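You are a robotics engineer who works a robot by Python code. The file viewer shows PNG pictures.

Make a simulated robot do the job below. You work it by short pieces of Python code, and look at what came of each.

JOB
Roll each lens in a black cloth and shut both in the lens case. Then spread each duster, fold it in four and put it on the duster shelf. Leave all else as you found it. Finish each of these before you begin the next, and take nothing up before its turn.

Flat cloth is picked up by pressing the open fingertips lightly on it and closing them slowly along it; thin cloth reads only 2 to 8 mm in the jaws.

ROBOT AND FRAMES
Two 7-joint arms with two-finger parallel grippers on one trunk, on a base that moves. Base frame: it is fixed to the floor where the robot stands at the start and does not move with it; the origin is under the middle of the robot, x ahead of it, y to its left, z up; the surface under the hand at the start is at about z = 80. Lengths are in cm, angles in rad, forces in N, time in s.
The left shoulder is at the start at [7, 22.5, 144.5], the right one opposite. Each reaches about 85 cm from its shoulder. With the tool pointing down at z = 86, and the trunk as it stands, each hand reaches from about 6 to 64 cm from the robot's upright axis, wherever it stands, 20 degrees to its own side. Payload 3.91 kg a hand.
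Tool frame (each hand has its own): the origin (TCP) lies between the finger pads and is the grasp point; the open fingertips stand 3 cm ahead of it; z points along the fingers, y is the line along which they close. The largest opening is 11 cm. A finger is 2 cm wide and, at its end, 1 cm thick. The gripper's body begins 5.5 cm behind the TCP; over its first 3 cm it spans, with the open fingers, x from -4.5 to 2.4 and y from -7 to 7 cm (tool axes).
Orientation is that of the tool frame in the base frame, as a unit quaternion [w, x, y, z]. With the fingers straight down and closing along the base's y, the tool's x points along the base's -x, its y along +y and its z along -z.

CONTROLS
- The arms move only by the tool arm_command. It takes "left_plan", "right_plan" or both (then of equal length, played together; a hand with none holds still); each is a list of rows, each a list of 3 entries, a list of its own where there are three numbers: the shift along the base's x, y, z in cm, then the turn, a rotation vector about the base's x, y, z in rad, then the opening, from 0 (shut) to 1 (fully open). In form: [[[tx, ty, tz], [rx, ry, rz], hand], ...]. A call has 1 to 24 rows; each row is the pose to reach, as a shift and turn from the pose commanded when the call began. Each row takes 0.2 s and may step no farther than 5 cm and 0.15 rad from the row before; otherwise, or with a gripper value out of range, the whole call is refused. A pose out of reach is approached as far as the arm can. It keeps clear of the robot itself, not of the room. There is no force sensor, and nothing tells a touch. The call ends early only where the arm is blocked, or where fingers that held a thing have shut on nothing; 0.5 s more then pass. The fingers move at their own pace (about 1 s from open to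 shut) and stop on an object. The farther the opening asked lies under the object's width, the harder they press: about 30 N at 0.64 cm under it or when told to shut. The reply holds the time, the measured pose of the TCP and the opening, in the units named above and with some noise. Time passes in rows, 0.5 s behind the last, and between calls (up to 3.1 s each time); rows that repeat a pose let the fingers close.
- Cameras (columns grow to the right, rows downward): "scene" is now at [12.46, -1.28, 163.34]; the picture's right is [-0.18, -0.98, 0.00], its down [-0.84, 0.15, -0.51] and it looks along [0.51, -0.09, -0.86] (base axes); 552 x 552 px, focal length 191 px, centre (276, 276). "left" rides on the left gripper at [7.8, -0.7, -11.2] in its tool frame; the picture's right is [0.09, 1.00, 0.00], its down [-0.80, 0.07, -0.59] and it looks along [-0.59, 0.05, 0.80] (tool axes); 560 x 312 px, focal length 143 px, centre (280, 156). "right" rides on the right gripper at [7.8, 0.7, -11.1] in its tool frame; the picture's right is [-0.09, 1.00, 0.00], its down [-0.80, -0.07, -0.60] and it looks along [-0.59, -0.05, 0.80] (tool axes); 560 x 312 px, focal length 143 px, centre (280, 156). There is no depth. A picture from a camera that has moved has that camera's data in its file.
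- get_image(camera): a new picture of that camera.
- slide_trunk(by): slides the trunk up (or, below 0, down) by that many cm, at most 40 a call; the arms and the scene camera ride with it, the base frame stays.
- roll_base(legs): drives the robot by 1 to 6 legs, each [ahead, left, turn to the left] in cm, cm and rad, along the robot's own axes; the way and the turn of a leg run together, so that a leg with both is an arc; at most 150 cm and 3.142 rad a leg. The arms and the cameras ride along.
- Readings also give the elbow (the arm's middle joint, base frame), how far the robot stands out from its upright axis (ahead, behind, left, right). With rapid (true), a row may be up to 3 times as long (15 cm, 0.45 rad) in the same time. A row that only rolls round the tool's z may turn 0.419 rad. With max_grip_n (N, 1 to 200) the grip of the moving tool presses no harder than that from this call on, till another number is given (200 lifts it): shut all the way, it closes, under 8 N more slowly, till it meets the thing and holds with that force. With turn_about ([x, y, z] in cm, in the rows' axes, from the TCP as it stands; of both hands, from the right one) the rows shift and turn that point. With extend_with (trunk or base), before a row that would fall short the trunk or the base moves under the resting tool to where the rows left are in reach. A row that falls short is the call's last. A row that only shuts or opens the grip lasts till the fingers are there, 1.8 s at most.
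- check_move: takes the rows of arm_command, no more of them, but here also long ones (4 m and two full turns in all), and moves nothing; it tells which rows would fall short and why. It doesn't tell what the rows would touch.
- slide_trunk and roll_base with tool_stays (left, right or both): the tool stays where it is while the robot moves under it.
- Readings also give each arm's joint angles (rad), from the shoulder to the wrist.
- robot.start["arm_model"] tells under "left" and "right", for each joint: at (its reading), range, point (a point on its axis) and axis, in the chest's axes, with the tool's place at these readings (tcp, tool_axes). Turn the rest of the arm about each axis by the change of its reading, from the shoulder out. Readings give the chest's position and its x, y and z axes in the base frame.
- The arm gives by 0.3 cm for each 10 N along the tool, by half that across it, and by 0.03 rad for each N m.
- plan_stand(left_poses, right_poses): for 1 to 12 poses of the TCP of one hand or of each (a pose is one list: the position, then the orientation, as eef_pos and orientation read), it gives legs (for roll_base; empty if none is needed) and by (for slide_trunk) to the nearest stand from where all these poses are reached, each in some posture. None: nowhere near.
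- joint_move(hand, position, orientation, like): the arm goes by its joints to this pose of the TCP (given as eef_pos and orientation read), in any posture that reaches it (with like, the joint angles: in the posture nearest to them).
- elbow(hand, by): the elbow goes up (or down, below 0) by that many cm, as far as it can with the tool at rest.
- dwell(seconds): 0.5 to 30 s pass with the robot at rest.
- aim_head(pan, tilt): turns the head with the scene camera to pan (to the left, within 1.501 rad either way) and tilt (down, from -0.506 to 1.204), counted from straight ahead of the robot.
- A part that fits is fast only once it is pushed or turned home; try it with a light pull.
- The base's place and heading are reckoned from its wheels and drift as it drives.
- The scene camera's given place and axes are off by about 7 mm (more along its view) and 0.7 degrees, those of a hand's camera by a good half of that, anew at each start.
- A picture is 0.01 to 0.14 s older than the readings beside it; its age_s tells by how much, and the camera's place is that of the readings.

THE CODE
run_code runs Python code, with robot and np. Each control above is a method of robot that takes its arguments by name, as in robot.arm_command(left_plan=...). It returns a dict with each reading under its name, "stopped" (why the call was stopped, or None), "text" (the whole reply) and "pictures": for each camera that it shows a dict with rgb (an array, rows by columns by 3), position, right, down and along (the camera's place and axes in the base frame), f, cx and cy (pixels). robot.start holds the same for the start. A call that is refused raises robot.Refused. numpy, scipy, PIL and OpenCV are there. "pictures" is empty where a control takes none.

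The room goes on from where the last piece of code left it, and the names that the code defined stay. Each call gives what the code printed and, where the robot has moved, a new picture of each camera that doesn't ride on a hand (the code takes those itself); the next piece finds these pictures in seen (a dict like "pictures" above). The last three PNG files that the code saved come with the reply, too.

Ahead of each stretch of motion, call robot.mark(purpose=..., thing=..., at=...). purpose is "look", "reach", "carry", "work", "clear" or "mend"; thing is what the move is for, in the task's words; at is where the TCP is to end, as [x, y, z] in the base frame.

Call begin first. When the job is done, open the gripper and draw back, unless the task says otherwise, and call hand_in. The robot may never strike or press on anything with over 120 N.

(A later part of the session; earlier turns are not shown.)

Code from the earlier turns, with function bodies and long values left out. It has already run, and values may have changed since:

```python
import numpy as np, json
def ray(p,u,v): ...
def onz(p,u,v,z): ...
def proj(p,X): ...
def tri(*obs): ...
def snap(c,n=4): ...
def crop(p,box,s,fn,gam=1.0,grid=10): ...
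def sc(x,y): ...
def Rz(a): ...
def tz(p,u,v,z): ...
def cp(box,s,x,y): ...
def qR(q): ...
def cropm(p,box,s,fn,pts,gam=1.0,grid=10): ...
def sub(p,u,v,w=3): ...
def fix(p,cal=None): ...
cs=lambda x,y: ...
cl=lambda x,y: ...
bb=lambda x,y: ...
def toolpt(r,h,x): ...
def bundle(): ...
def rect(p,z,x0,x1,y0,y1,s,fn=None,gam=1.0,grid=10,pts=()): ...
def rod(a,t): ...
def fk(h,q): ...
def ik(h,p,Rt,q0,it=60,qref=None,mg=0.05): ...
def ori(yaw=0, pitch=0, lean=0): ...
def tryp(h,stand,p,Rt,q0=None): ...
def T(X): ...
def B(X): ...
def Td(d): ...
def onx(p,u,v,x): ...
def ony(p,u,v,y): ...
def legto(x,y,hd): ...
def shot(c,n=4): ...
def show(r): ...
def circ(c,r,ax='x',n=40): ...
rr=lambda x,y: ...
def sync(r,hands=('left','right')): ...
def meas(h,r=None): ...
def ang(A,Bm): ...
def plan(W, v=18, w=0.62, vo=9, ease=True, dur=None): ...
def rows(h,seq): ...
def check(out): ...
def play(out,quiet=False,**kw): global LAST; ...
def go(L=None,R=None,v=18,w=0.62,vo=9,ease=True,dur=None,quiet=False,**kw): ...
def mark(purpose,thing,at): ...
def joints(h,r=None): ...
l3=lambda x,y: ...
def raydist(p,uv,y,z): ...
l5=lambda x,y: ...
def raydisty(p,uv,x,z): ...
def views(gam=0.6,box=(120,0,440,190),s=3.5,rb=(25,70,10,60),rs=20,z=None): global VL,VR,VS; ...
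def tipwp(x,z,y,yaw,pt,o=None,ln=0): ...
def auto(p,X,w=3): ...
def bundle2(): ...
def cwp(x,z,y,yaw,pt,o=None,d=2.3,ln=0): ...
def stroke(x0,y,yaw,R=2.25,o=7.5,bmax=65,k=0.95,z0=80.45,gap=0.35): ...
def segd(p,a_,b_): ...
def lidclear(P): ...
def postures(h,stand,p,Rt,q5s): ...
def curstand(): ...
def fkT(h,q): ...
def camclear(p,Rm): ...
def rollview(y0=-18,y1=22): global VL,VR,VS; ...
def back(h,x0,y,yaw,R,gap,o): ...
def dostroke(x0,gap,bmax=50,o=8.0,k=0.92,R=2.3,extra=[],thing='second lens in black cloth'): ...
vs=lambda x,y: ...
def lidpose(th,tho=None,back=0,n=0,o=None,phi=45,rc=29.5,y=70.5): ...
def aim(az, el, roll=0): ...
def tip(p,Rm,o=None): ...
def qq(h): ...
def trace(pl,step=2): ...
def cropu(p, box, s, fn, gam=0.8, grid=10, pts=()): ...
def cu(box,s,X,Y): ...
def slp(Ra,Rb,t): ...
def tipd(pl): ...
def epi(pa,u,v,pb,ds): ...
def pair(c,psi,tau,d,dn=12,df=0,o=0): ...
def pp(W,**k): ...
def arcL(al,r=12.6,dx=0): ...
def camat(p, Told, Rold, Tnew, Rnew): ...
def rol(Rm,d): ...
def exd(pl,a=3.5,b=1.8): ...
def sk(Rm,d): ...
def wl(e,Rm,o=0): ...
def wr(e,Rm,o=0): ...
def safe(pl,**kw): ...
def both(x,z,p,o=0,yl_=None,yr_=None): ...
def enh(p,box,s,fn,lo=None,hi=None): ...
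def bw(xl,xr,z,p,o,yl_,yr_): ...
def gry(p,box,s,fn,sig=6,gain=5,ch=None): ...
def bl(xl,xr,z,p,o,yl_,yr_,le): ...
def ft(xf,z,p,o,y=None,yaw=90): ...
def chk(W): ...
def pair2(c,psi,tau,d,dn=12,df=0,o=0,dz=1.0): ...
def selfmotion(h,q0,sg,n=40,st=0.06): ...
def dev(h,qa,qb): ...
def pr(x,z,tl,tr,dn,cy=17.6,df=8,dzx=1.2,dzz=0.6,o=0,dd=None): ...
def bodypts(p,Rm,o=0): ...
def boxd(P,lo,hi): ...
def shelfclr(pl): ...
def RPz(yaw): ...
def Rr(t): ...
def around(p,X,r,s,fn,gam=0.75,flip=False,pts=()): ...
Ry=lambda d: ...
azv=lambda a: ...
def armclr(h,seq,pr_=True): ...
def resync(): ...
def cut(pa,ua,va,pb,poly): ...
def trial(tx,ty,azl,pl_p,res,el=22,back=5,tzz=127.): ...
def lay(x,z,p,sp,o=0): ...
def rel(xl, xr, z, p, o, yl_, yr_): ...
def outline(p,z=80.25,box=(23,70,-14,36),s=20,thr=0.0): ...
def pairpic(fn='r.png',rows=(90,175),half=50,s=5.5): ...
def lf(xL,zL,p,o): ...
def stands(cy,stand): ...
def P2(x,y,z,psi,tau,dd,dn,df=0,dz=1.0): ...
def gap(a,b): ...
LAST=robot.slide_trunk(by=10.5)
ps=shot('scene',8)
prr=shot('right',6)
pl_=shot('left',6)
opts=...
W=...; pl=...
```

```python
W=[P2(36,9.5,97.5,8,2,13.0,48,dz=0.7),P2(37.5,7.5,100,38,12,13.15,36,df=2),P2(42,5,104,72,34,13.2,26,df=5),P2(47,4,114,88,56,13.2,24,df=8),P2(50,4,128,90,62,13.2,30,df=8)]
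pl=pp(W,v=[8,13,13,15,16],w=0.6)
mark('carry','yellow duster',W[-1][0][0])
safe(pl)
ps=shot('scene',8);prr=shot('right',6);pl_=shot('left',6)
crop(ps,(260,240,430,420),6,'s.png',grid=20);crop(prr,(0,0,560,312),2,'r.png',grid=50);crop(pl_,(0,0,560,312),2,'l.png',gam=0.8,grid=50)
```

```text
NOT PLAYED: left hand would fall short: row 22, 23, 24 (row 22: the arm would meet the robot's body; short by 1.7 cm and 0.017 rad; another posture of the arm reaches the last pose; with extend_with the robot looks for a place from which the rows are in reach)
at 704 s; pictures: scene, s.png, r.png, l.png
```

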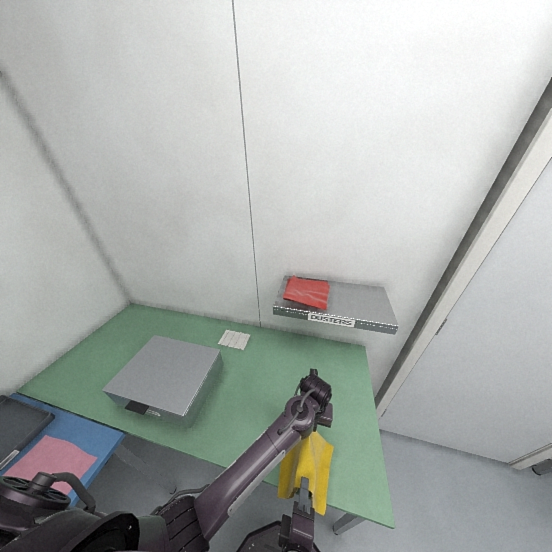

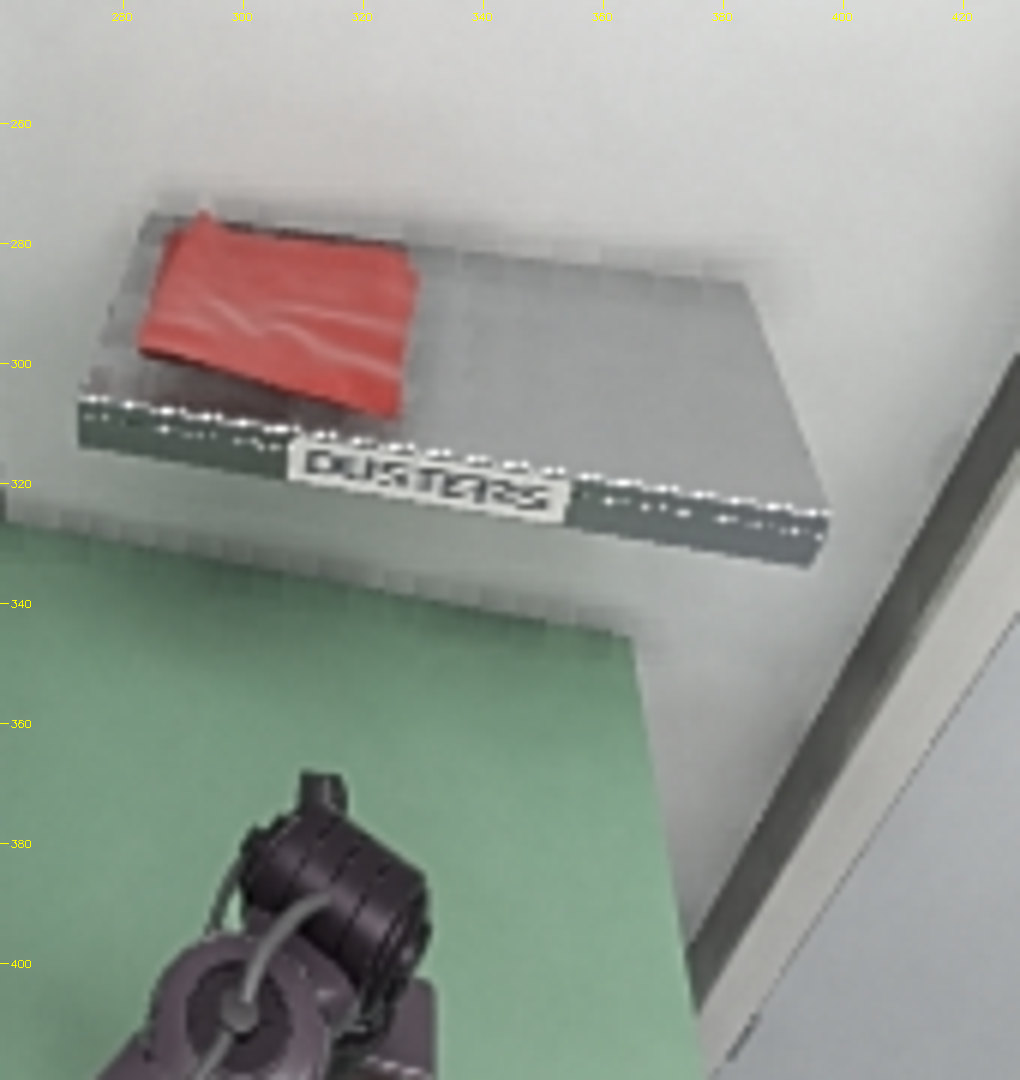

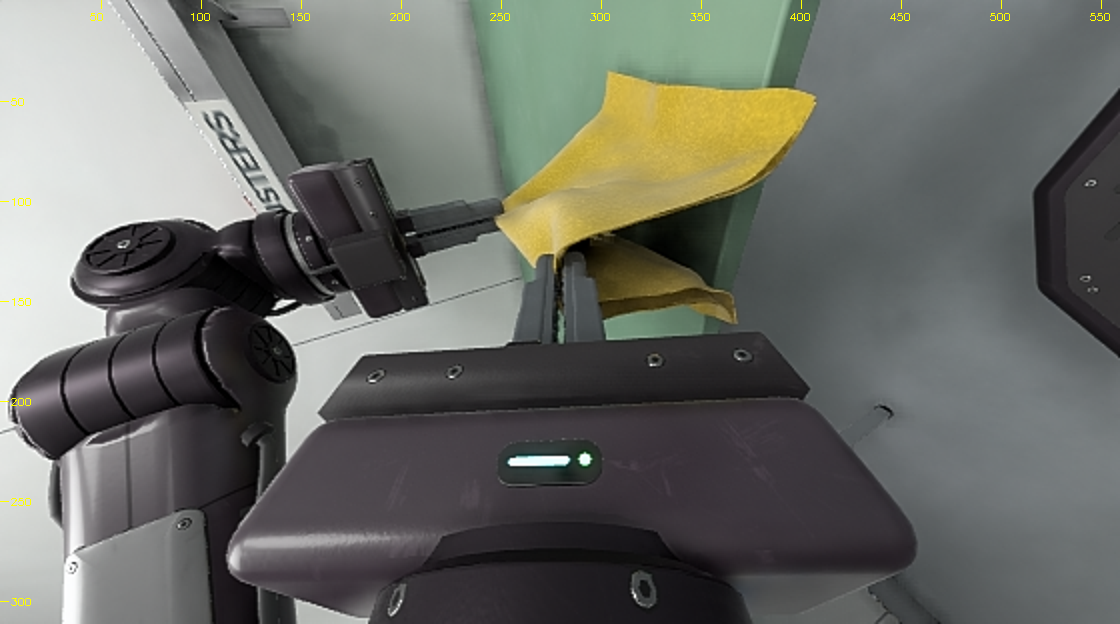

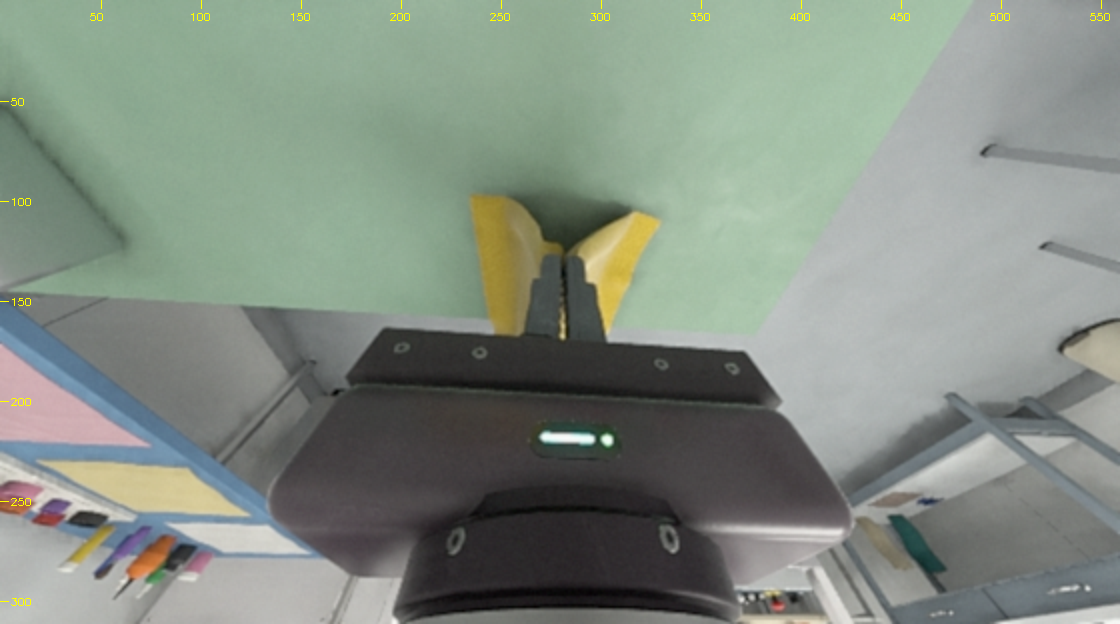

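```python
d=13.3
LAY=[(83.7,134.3,58,37,42),(80.7,132.5,60,42,40),(77.5,130.6,63,49,37),(74.2,128,67,56,34),(71,125.2,71,63,32),(68.4,122.6,76,70,32),(66.8,120.7,80,77,35),(66.2,119.9,82,82,40)]
W1=[P2(36,9.5,97.5,8,2,13.0,48,dz=0.7),P2(37.5,7.5,100,38,12,13.15,36,df=2),P2(42,5,104,72,34,13.2,26,df=5),P2(48,4.5,112,88,58,13.2,24,df=8),P2(52,4.5,120,90,62,13.2,28,df=8)]
print(check(pp(W1,v=[8,13,13,15,15],w=0.6)))
for dx,dy in [(6.5,-6.5),(5,-8.5),(8,-4),(9.5,-1.5)]:
    cy=-2-dy
    W2=[pr(60.5-dx,130,64,58,32,cy=cy,dzx=0.9,dzz=0.5),pr(67-dx,136.5,62,52,36,cy=cy,dzx=0.8,dzz=0.6),pr(84-dx,135.5,58,36,42,cy=cy,dzx=0.6,dzz=0.8)]
    W3=[pr(x-dx,z,a,b,c,cy=cy,dzx=0.6+0.1*i,dzz=0.5-0.05*i) for i,(x,z,a,b,c) in enumerate(LAY)]
    Wa=W1+W2+W3
    print(dx,dy,np.hypot(31-0.3-dx,-10.8-10.4-dy).round(1),chk({'left':[w[0] for w in Wa],'right':[w[1] for w in Wa]}))
```

```text
every row is in reach
6.5 -6.5 28.3 left hand would fall short: row 6, 7, 8 (row 6: the arm would meet the robot's body; short by 3.4 cm and 0.017 rad; another posture of the arm reaches the last pose; with extend_with the robot looks for a place from which the rows are in reach)
5 -8.5 28.7 left hand would fall short: row 6, 7, 8 (row 6: the arm would meet the robot's body; short by 1.8 cm and 0.0 rad; another posture of the arm reaches the last pose; with extend_with the robot looks for a place from which the rows are in reach)
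8 -4 28.5 left hand would fall short: row 6, 7, 8 (row 6: the arm would meet the robot's body; short by 6.7 cm and 0.035 rad; another posture of the arm reaches the last pose; with extend_with the robot looks for a place from which the rows are in reach)
9.5 -1.5 28.9 left hand would fall short: row 6, 7, 8, 9, 10 (row 6: the arm would meet the robot's body; short by 6.0 cm and 0.017 rad; another posture of the arm reaches the last pose; with extend_with the robot looks for a place from which the rows are in reach)
at 704 s; pictures: scene
```

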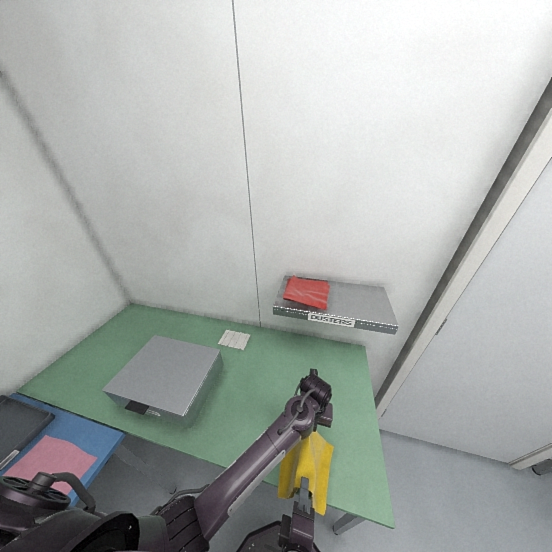

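```python
dx,dy=6.5,-6.5;cy=-2-dy
for t1,t2,t3,df in [(76,76,58,8),(82,80,60,8),(76,76,58,0),(70,70,58,0),(82,80,64,4)]:
    W2=[pr(60.5-dx,130,t1,60,32,cy=cy,dzx=0.9,dzz=0.5,df=df),pr(67-dx,136.5,t2,54,36,cy=cy,dzx=0.8,dzz=0.6,df=df),pr(76-dx,136.8,(t2+t3)/2,45,39,cy=cy,dzx=0.7,dzz=0.7,df=df),pr(84-dx,135.5,t3,36,42,cy=cy,dzx=0.6,dzz=0.8,df=df)]
    W3=[pr(x-dx,z,max(a,t3),b,c,cy=cy,dzx=0.6+0.1*i,dzz=0.5-0.05*i,df=df) for i,(x,z,a,b,c) in enumerate(LAY)]
    Wa=W1+W2+W3
    print(t1,t2,t3,df,chk({'left':[w[0] for w in Wa],'right':[w[1] for w in Wa]}))
```

```text
76 76 58 8 every row is in reach
82 80 60 8 every row is in reach
76 76 58 0 every row is in reach
70 70 58 0 left hand would fall short: row 6, 7, 8, 9 (row 6: the arm would meet the robot's body; short by 4.4 cm and 0.087 rad; another posture of the arm reaches the last pose; with extend_with the robot looks for a place from which the rows are in reach)
82 80 64 4 every row is in reach
at 704 s; pictures: scene
```

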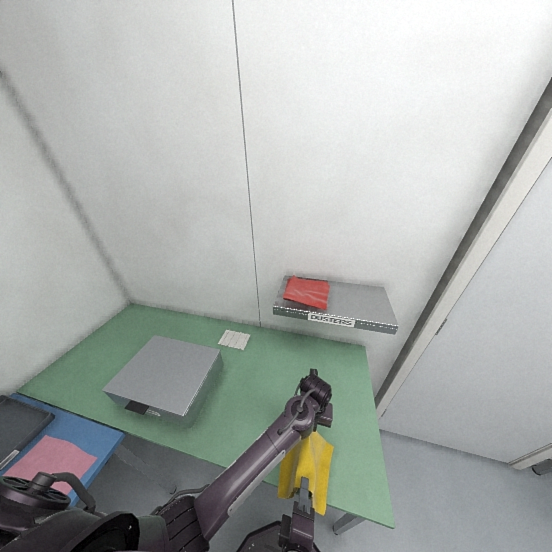

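```python
W=W1[:3]+[pr(47.5,112,60,54,24,cy=4.5,dzx=0.8,dzz=0.6,dd=13.2),pr(51.5,123,74,58,30,cy=4.5,dzx=0.9,dzz=0.5,dd=13.2)]
pl=pp(W,v=[8,13,13,15,15],w=0.6)
mark('carry','yellow duster',W[-1][0][0])
safe(pl)
ps=shot('scene',8);prr=shot('right',6);pl_=shot('left',6)
crop(ps,(260,260,430,440),6,'s.png',grid=20);crop(prr,(0,0,560,312),2,'r.png',grid=50);crop(pl_,(0,0,560,312),2,'l.png',gam=0.8,grid=50)
```

```text
left [ 48.64  11.48 123.88] err [-0.   -0.04  0.06] aerr 0.006 w 0.19 q [-0.09 -0.01 -0.85  2.2   0.92 -0.63 -2.04] elb [  5.86  31.26 113.5 ]
right [ 48.31  -3.51 124.96] err [-0.08  0.09  0.08] aerr 0.005 w 0.32 q [ 0.23  1.19 -0.38  2.37 -0.56 -0.47 -1.45] elb [ 11.43 -39.6  132.2 ]
t 711.2 chest 143.45 rows 26
at 712 s; pictures: scene, s.png, r.png, l.png
```

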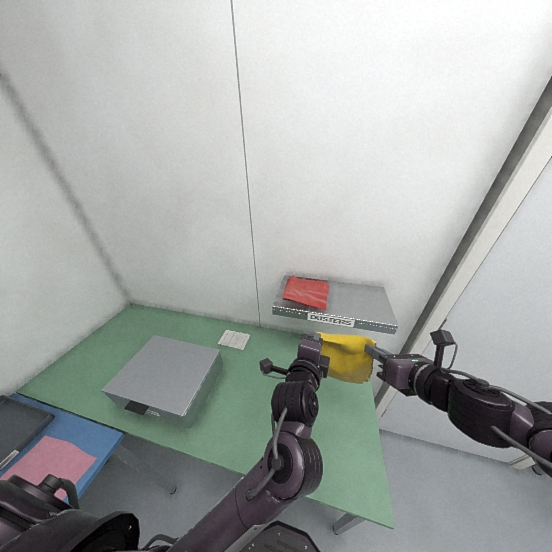

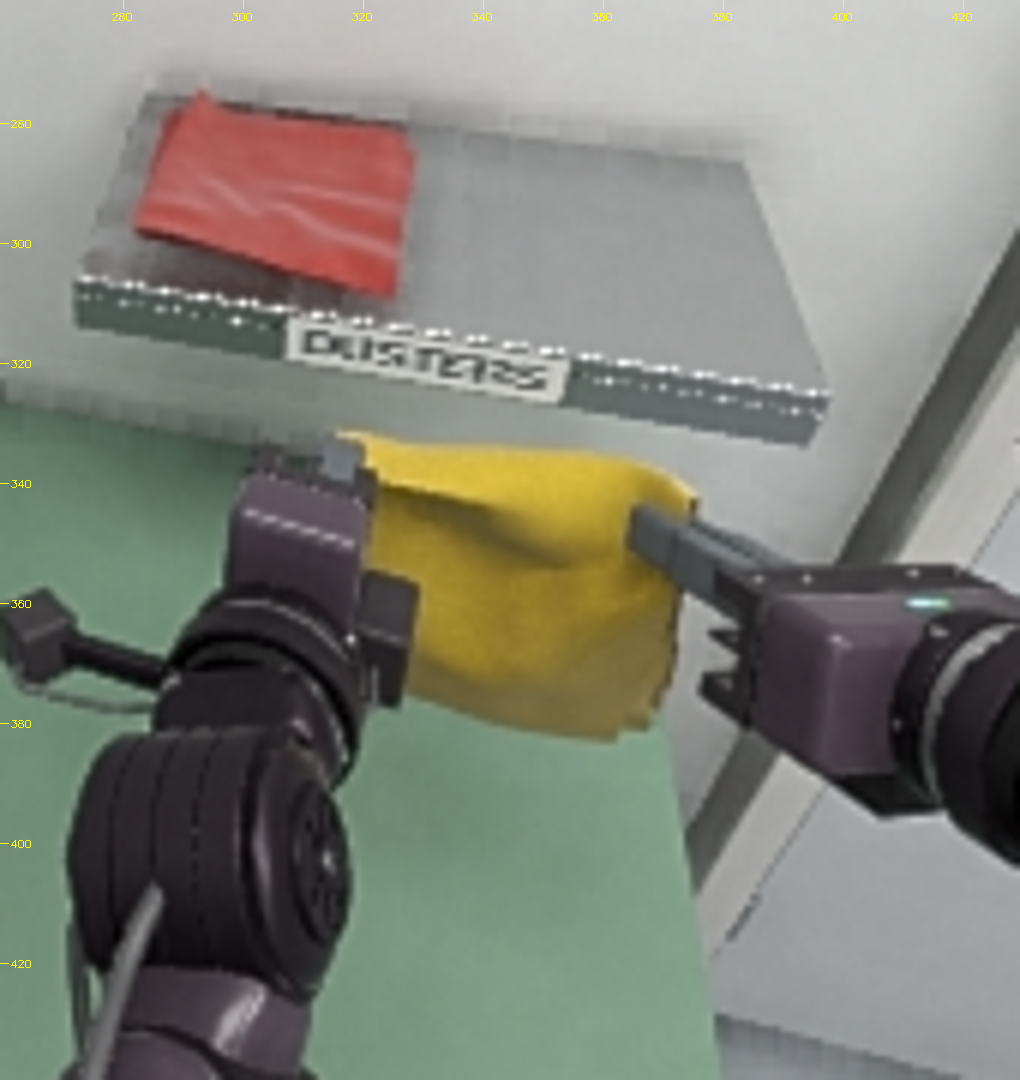

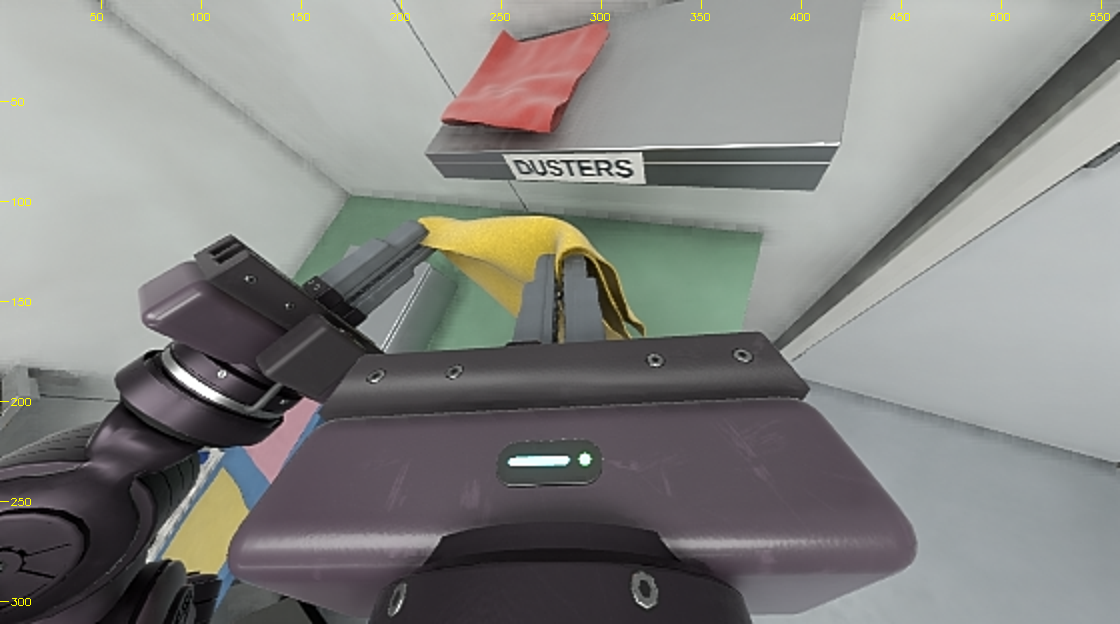

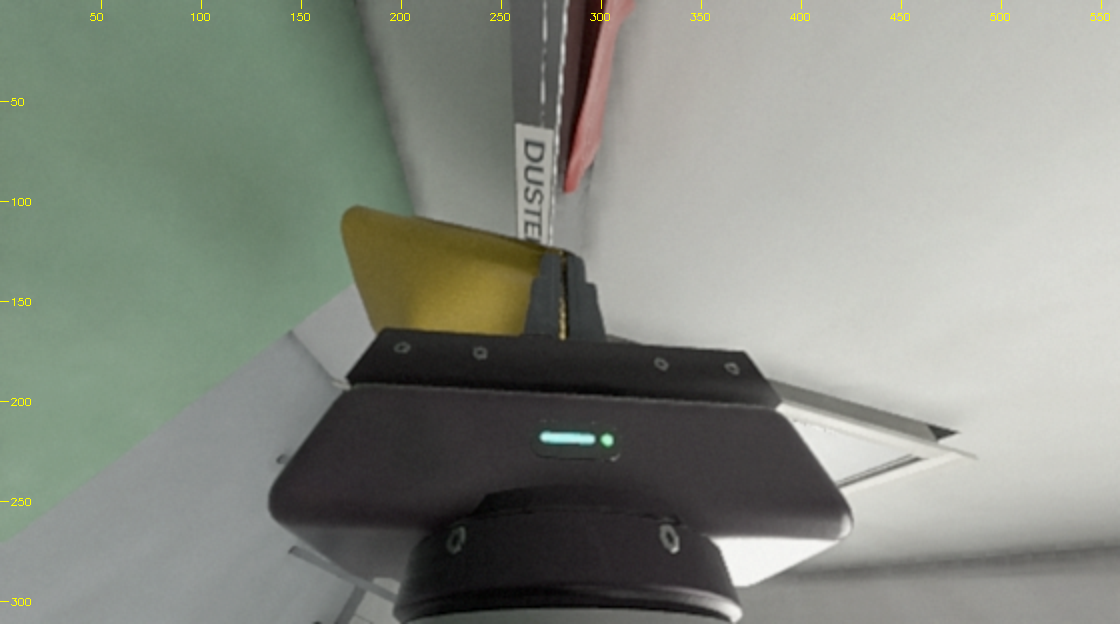

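```python
mark('carry','yellow duster',(55,5,123.9))
leg=legto(6.8,3.9,0);print(leg)
LAST=robot.roll_base(legs=[leg]);resync()
ps=shot('scene',8);prr=shot('right',8);pl_=shot('left',6)
crop(ps,(230,230,430,440),5,'s.png',grid=20);crop(prr,(180,0,460,180),4,'r.png',grid=20);crop(pl_,(140,0,420,180),4,'l.png',gam=0.8,grid=20)
```

```text
[6.4882091551816, -6.648233721949814, 0.004510938199672965]
None [  7.41   3.52   0.   143.43] [ 55.58   5.03 123.82] 0.19 [ 55.29  -9.98 124.84] 0.32
at 716 s; pictures: scene, s.png, r.png, l.png
```

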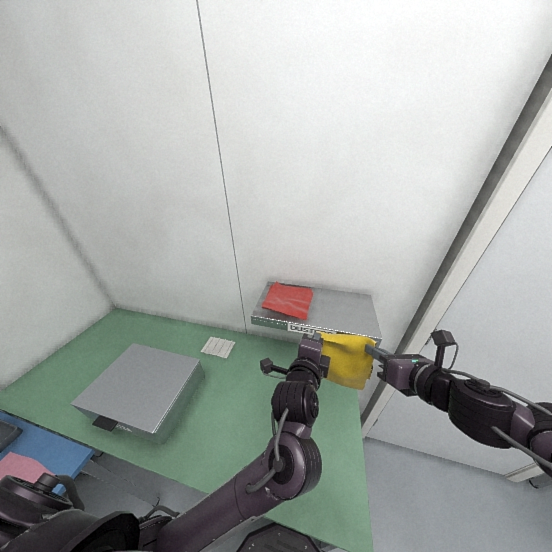

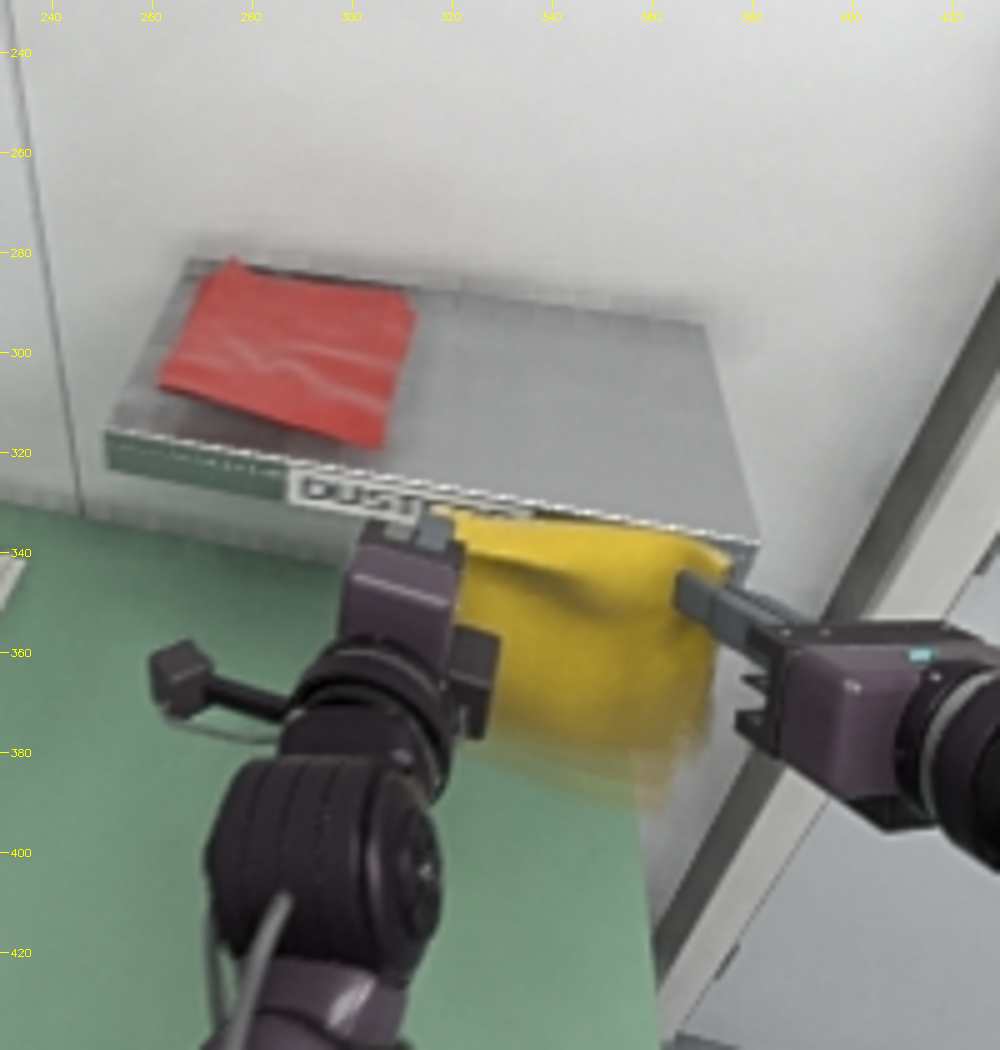

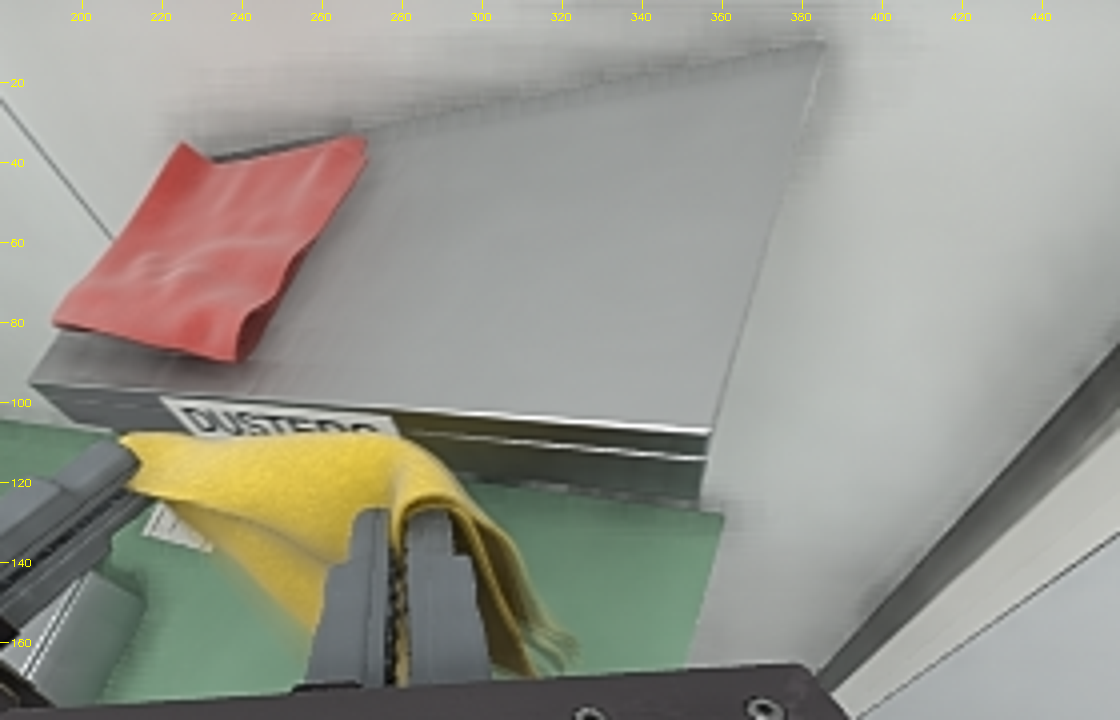

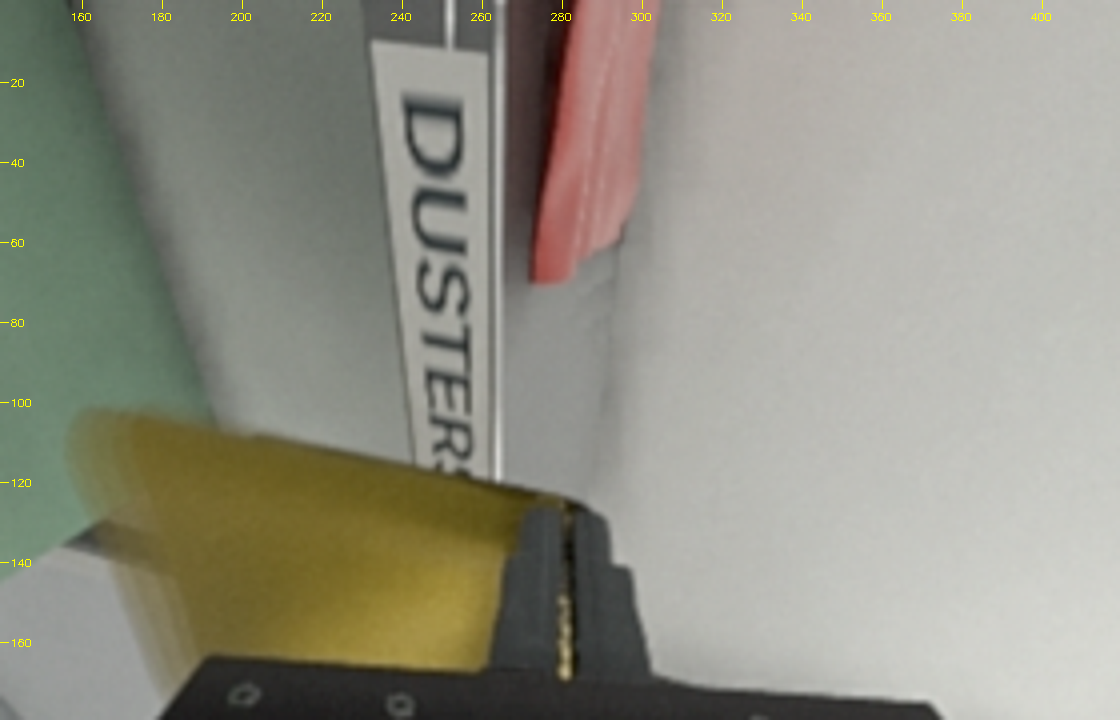

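```python
for n,a,b in [('FR',(381.3,338.3),(357.3,107)),('BR',(370.5,294.3),(385.5,9.5)),('FL',(251,315.3),(187.5,95.3)),('red NR',(306,319.3),(238.5,89.5)),('red FR',(312.8,292),(271,38.5))]:
    X,e=tri((ps,*a),(prr,*b));print(n,T(X),e,tz(ps,*a,117.8),tz(prr,*b,117.8))
print(tz(pl_,264.5,60,117.8),onx(pl_,264.5,60,65.8))
```

```text
FR [ 66.66 -14.55 117.64] [array([-0. , -0.2]), array([-0. ,  0.5])] [ 66.43 -14.47 117.8 ] [ 66.62 -14.55 117.8 ]
BR [ 88.34 -14.3  117.96] [array([-0.1,  0.1]), array([ 0.2, -0.2])] [ 88.61 -14.4  117.8 ] [ 88.61 -14.28 117.8 ]
FL [ 66.32  28.26 117.6 ] [array([-0.,  0.]), array([0., 0.])] [ 66.13  28.17 117.8 ] [ 66.16  27.8  117.8 ]
red NR [ 68.06   8.92 118.64] [array([-0. , -0.1]), array([0. , 0.1])] [ 68.85   8.97 117.8 ] [ 68.9   10.14 117.8 ]
red FR [ 83.85   8.14 118.59] [array([ 0.1, -0.2]), array([-0. ,  0.4])] [ 84.74   8.19 117.8 ] [ 85.48   9.28 117.8 ]
[ 66.08  10.46 117.8 ] [ 65.8   10.52 117.91]
at 716 s; pictures: none, as the robot has not moved
```

```python
cy=-2.2;d=13.25
W2=[pr(59.2,129.5,78,59,32,cy=cy,dzx=0.9,dzz=0.5),pr(62,135.5,79,57,34,cy=cy,dzx=0.9,dzz=0.5),pr(69,137.2,77,52,36,cy=cy,dzx=0.8,dzz=0.6),pr(77,137,68,44,39,cy=cy,dzx=0.7,dzz=0.7),pr(84.5,135.8,58,36,42,cy=cy,dzx=0.6,dzz=0.8)]
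pl=pp(W2,v=[11,12,12,11,7],w=0.5)
print(len(pl['left']),check(pl),max(bodypts(*w)[:,0].max() for w in pl['right']))
mark('carry','yellow duster',pr(67,119.9,82,82,40,cy=cy)[0][0])
if safe(pl):
    ps=shot('scene',4);prr=shot('right',4);pl_=shot('left',4)
    crop(ps,(250,190,430,370),5,'s.png',grid=20);crop(prr,(0,0,560,312),2,'r.png',grid=50);crop(pl_,(100,0,400,180),3.8,'l.png',gam=0.8,grid=20)
```

```text
21 every row is in reach 87.19840718581575
left [ 81.83   5.1  137.42] err [-0.15  0.26  0.05] aerr 0.005 w 0.19 q [ 0.92 -0.24 -0.33  1.3   0.36 -1.21 -1.61] elb [ 37.85  18.68 127.3 ]
right [ 82.74 -10.67 138.57] err [0.15 0.16 0.17] aerr 0.006 w 0.32 q [ 1.67  0.32 -0.94  0.41 -1.32  0.15 -1.73] elb [ 42.58 -26.17 147.3 ]
t 723.0 chest 143.43 rows 21
at 723 s; pictures: scene, s.png, r.png, l.png
```

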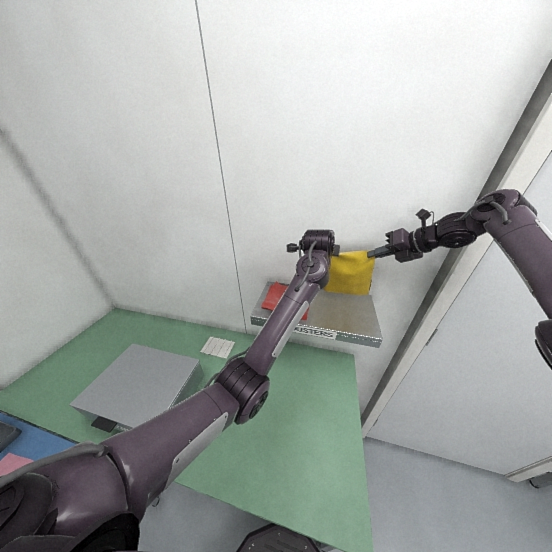

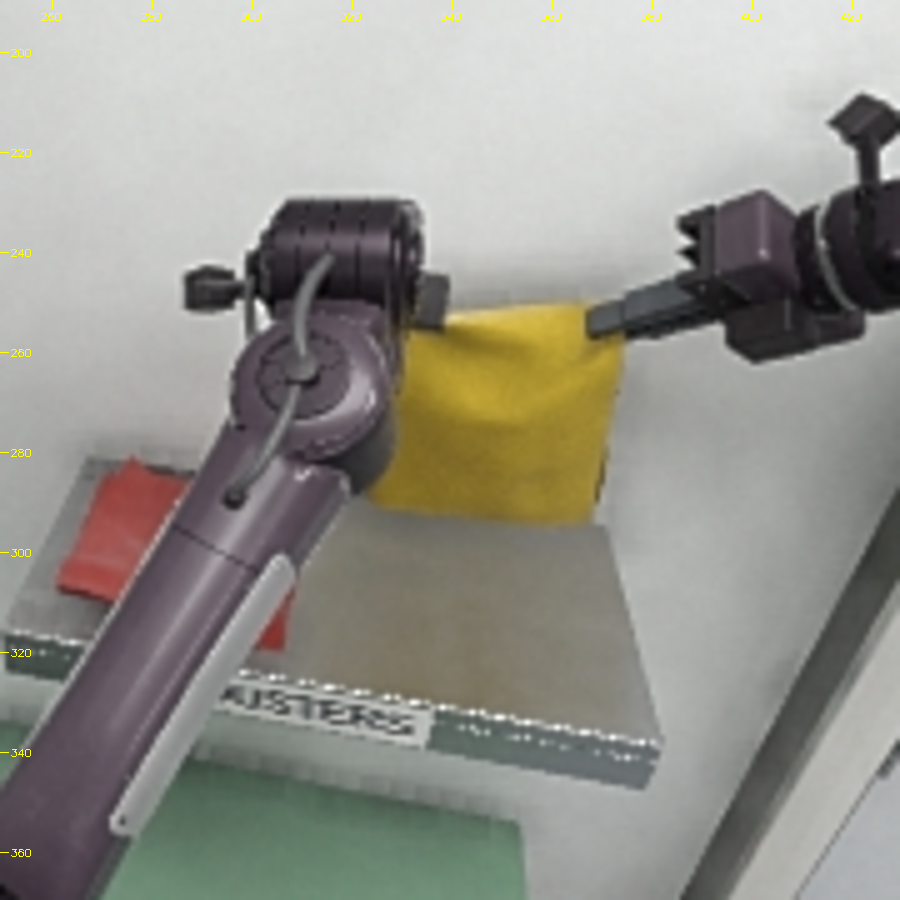

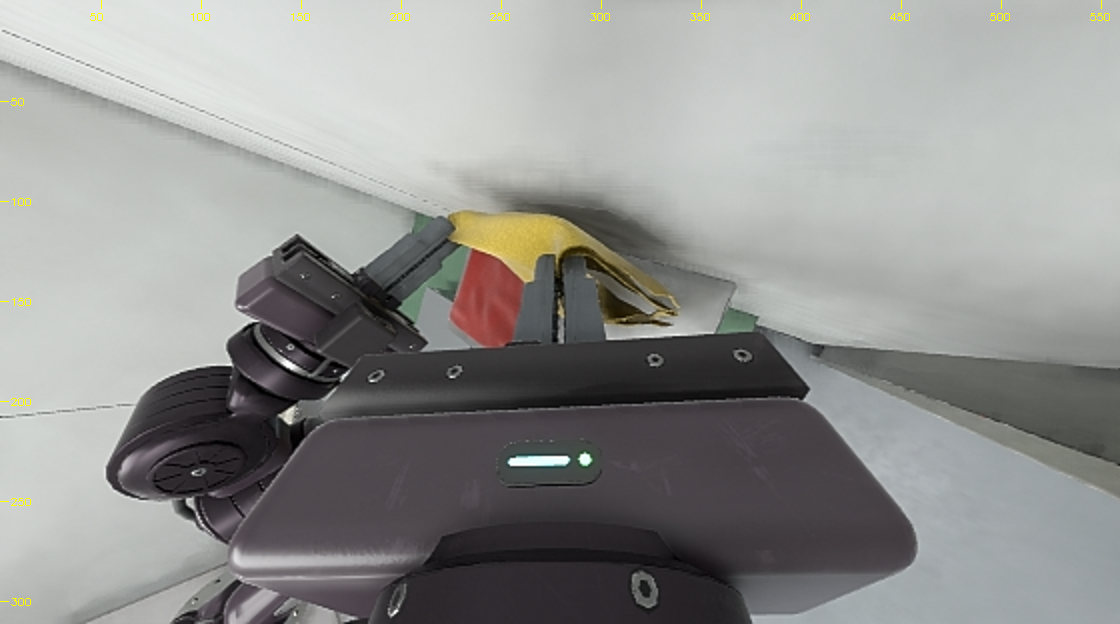

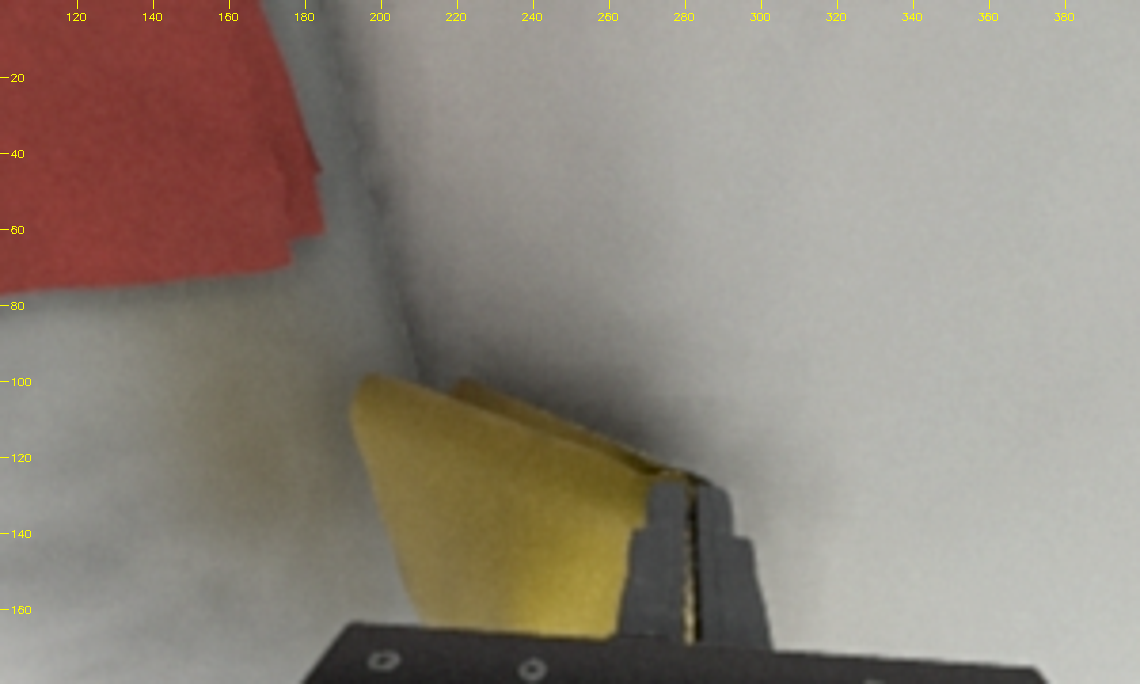

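```python
ps=shot('scene',8);prr=shot('right',8);pl_=shot('left',8)
crop(ps,(315,240,385,305),14,'s.png',grid=10);crop(prr,(270,110,360,175),12,'r.png',grid=10);crop(pl_,(180,85,300,170),9,'l.png',gam=0.8,grid=10)
for n,a,b in [('near R',(367.5,294),(335.5,161.5)),('far R',(369.5,290),(339,154.5))]:
    X,e=tri((ps,*a),(prr,*b));print(n,T(X),e)
edgeS=[(318,291),(330,291.3),(345,293),(360,294.3),(368,294)]
for u,v in [(196,98.5),(192.5,106),(197,125),(205,150),(211,163)]: print((u,v),cut(pl_,u,v,ps,edgeS))
```

```text
near R [ 82.69 -11.34 122.08] [array([-0.1, -0. ]), array([0.1, 0.1])]
far R [ 84.05 -11.84 123.09] [array([-0.4, -0.3]), array([0.7, 0.7])]
(196, 98.5) (array([ 84.76,   3.82, 119.09]), np.float64(0.06))
(192.5, 106) (array([ 83.18,   3.51, 120.33]), np.float64(0.06))
(197, 125) (array([ 82.42,   0.81, 121.15]), np.float64(0.03))
(205, 150) (array([ 81.95,  -4.07, 121.68]), np.float64(0.04))
(211, 163) (array([ 82.1 ,  -7.64, 121.82]), np.float64(0.02))
at 723 s; pictures: s.png, r.png, l.png
```

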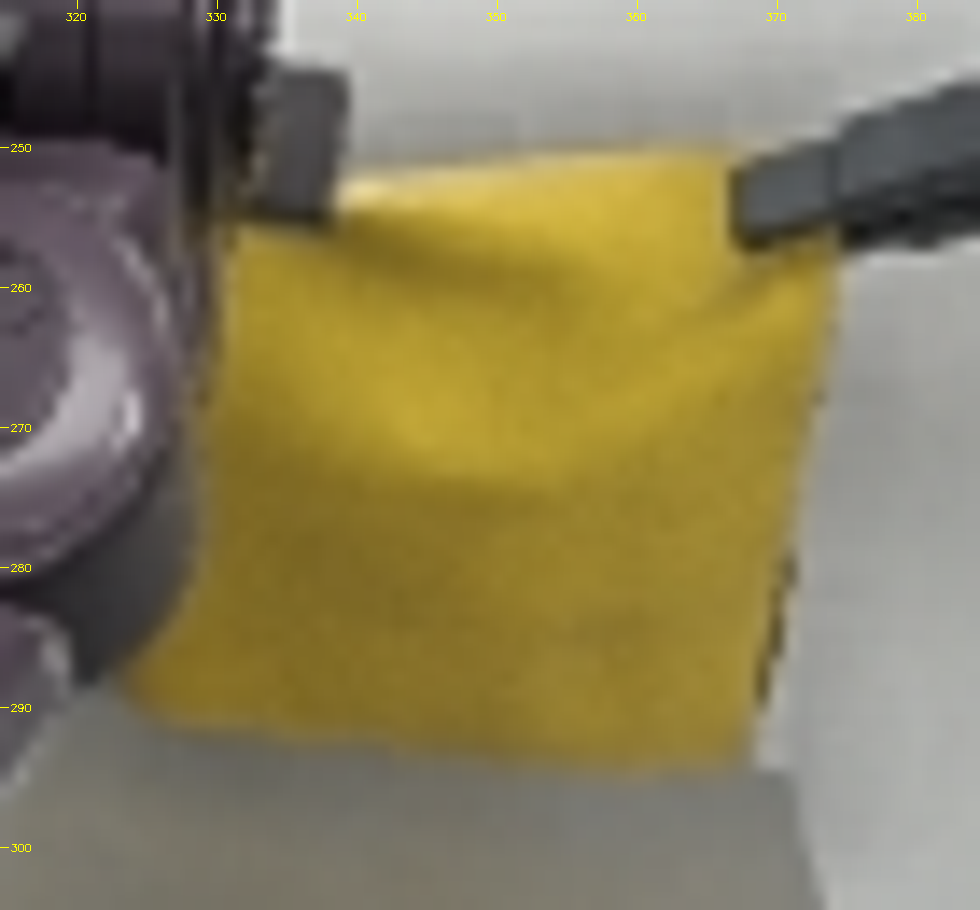

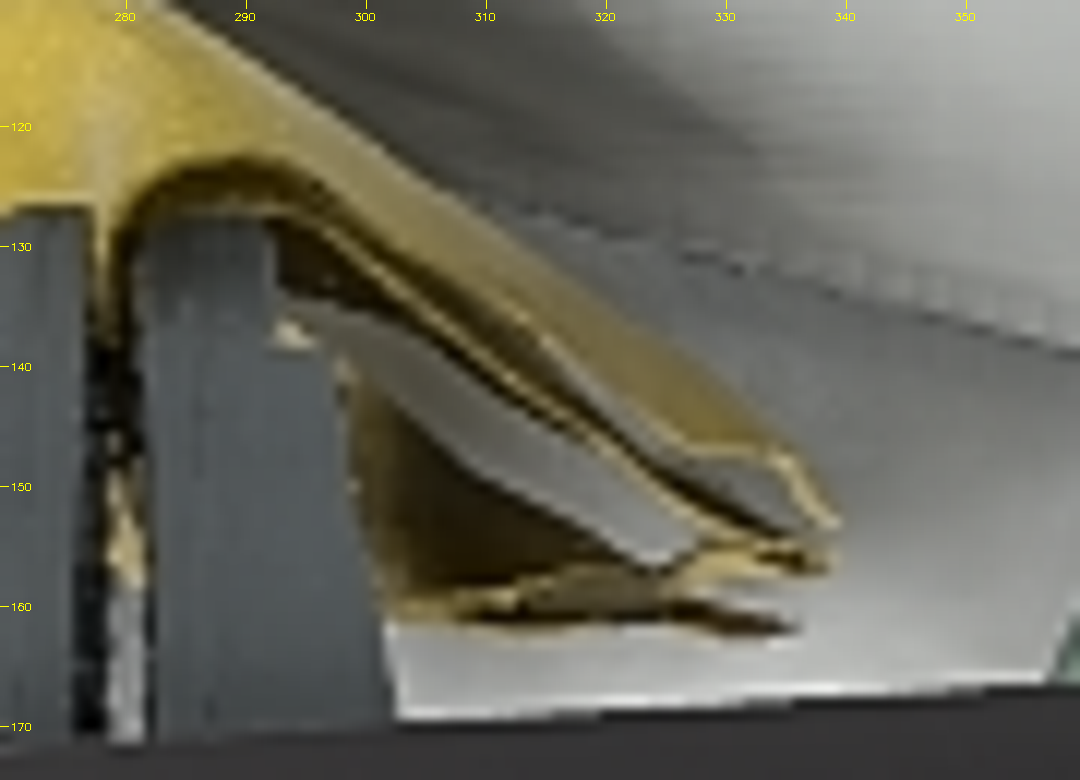

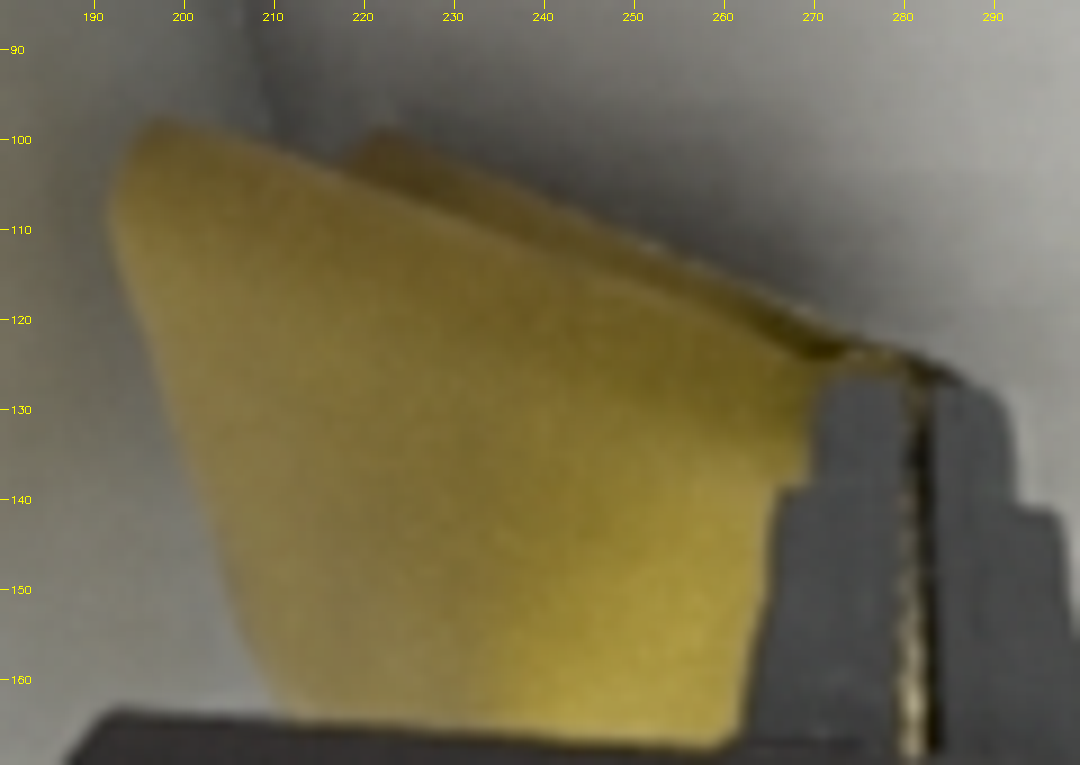

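```python
cy=-1.6
w=pr(86.1,134.1,62,47,42,cy=cy,dzx=0.3,dzz=0.1)
print(bodypts(*w[0])[:,0].max(),bodypts(*w[1])[:,0].max())
pl=pp([w],dur=[1.3])
RS=[(84.2,133.1,62,48,42),(81.2,131.4,63,51,41),(78,129.4,65,55,39),(74.9,127.0,68,60,37),(72.3,124.5,72,66,36),(70.6,122.5,76,72,36)]
Wl=[pr(x,z,a,b,c,cy=cy,dzx=0.3-0.05*i,dzz=0.1) for i,(x,z,a,b,c) in enumerate(RS)]
We=[pr(69.2,120.8,80,78,38,cy=cy,dzx=0,dzz=0.1),pr(68.4,119.9,82,82,40,cy=cy,dzx=0,dzz=0.1)]
Wa=[w]+Wl+We
print(chk({'left':[q[0] for q in Wa],'right':[q[1] for q in Wa]}))
print({h:[round(float(boxd(bodypts(*q[i]),(66.3,-14.5,114),(89,28.4,117.8)).min()),1) for q in Wa] for i,h in enumerate(('left','right'))})
if safe(pl):
    ps=shot('scene',4);prr=shot('right',4);pl_=shot('left',4)
    crop(ps,(310,235,390,310),12,'s.png',grid=10);crop(prr,(220,90,370,178),7,'r.png',grid=10);crop(pl_,(160,70,300,170),8,'l.png',gam=0.8,grid=10)
```

```text
86.69235411726929 86.97136950588973
every row is in reach
{'left': [13.7, 12.7, 10.8, 8.5, 5.8, 4.5, 3.7, 1.8, 1.1], 'right': [14.9, 13.9, 12.2, 10.3, 7.8, 4.9, 3.1, 2.0, 1.1]}
left [ 83.32   5.68 135.55] err [-0.16  0.24  0.06] aerr 0.003 w 0.19 q [ 0.87 -0.21 -0.33  1.28  0.27 -1.08 -1.54] elb [ 37.25  19.72 126.1 ]
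right [ 84.16 -10.06 135.83] err [-0.01  0.17  0.11] aerr 0.004 w 0.32 q [ 1.47  0.46 -0.92  0.77 -1.08  0.13 -1.7 ] elb [ 41.41 -30.26 141.9 ]
t 725.9 chest 143.45 rows 9
at 726 s; pictures: scene, s.png, r.png, l.png
```

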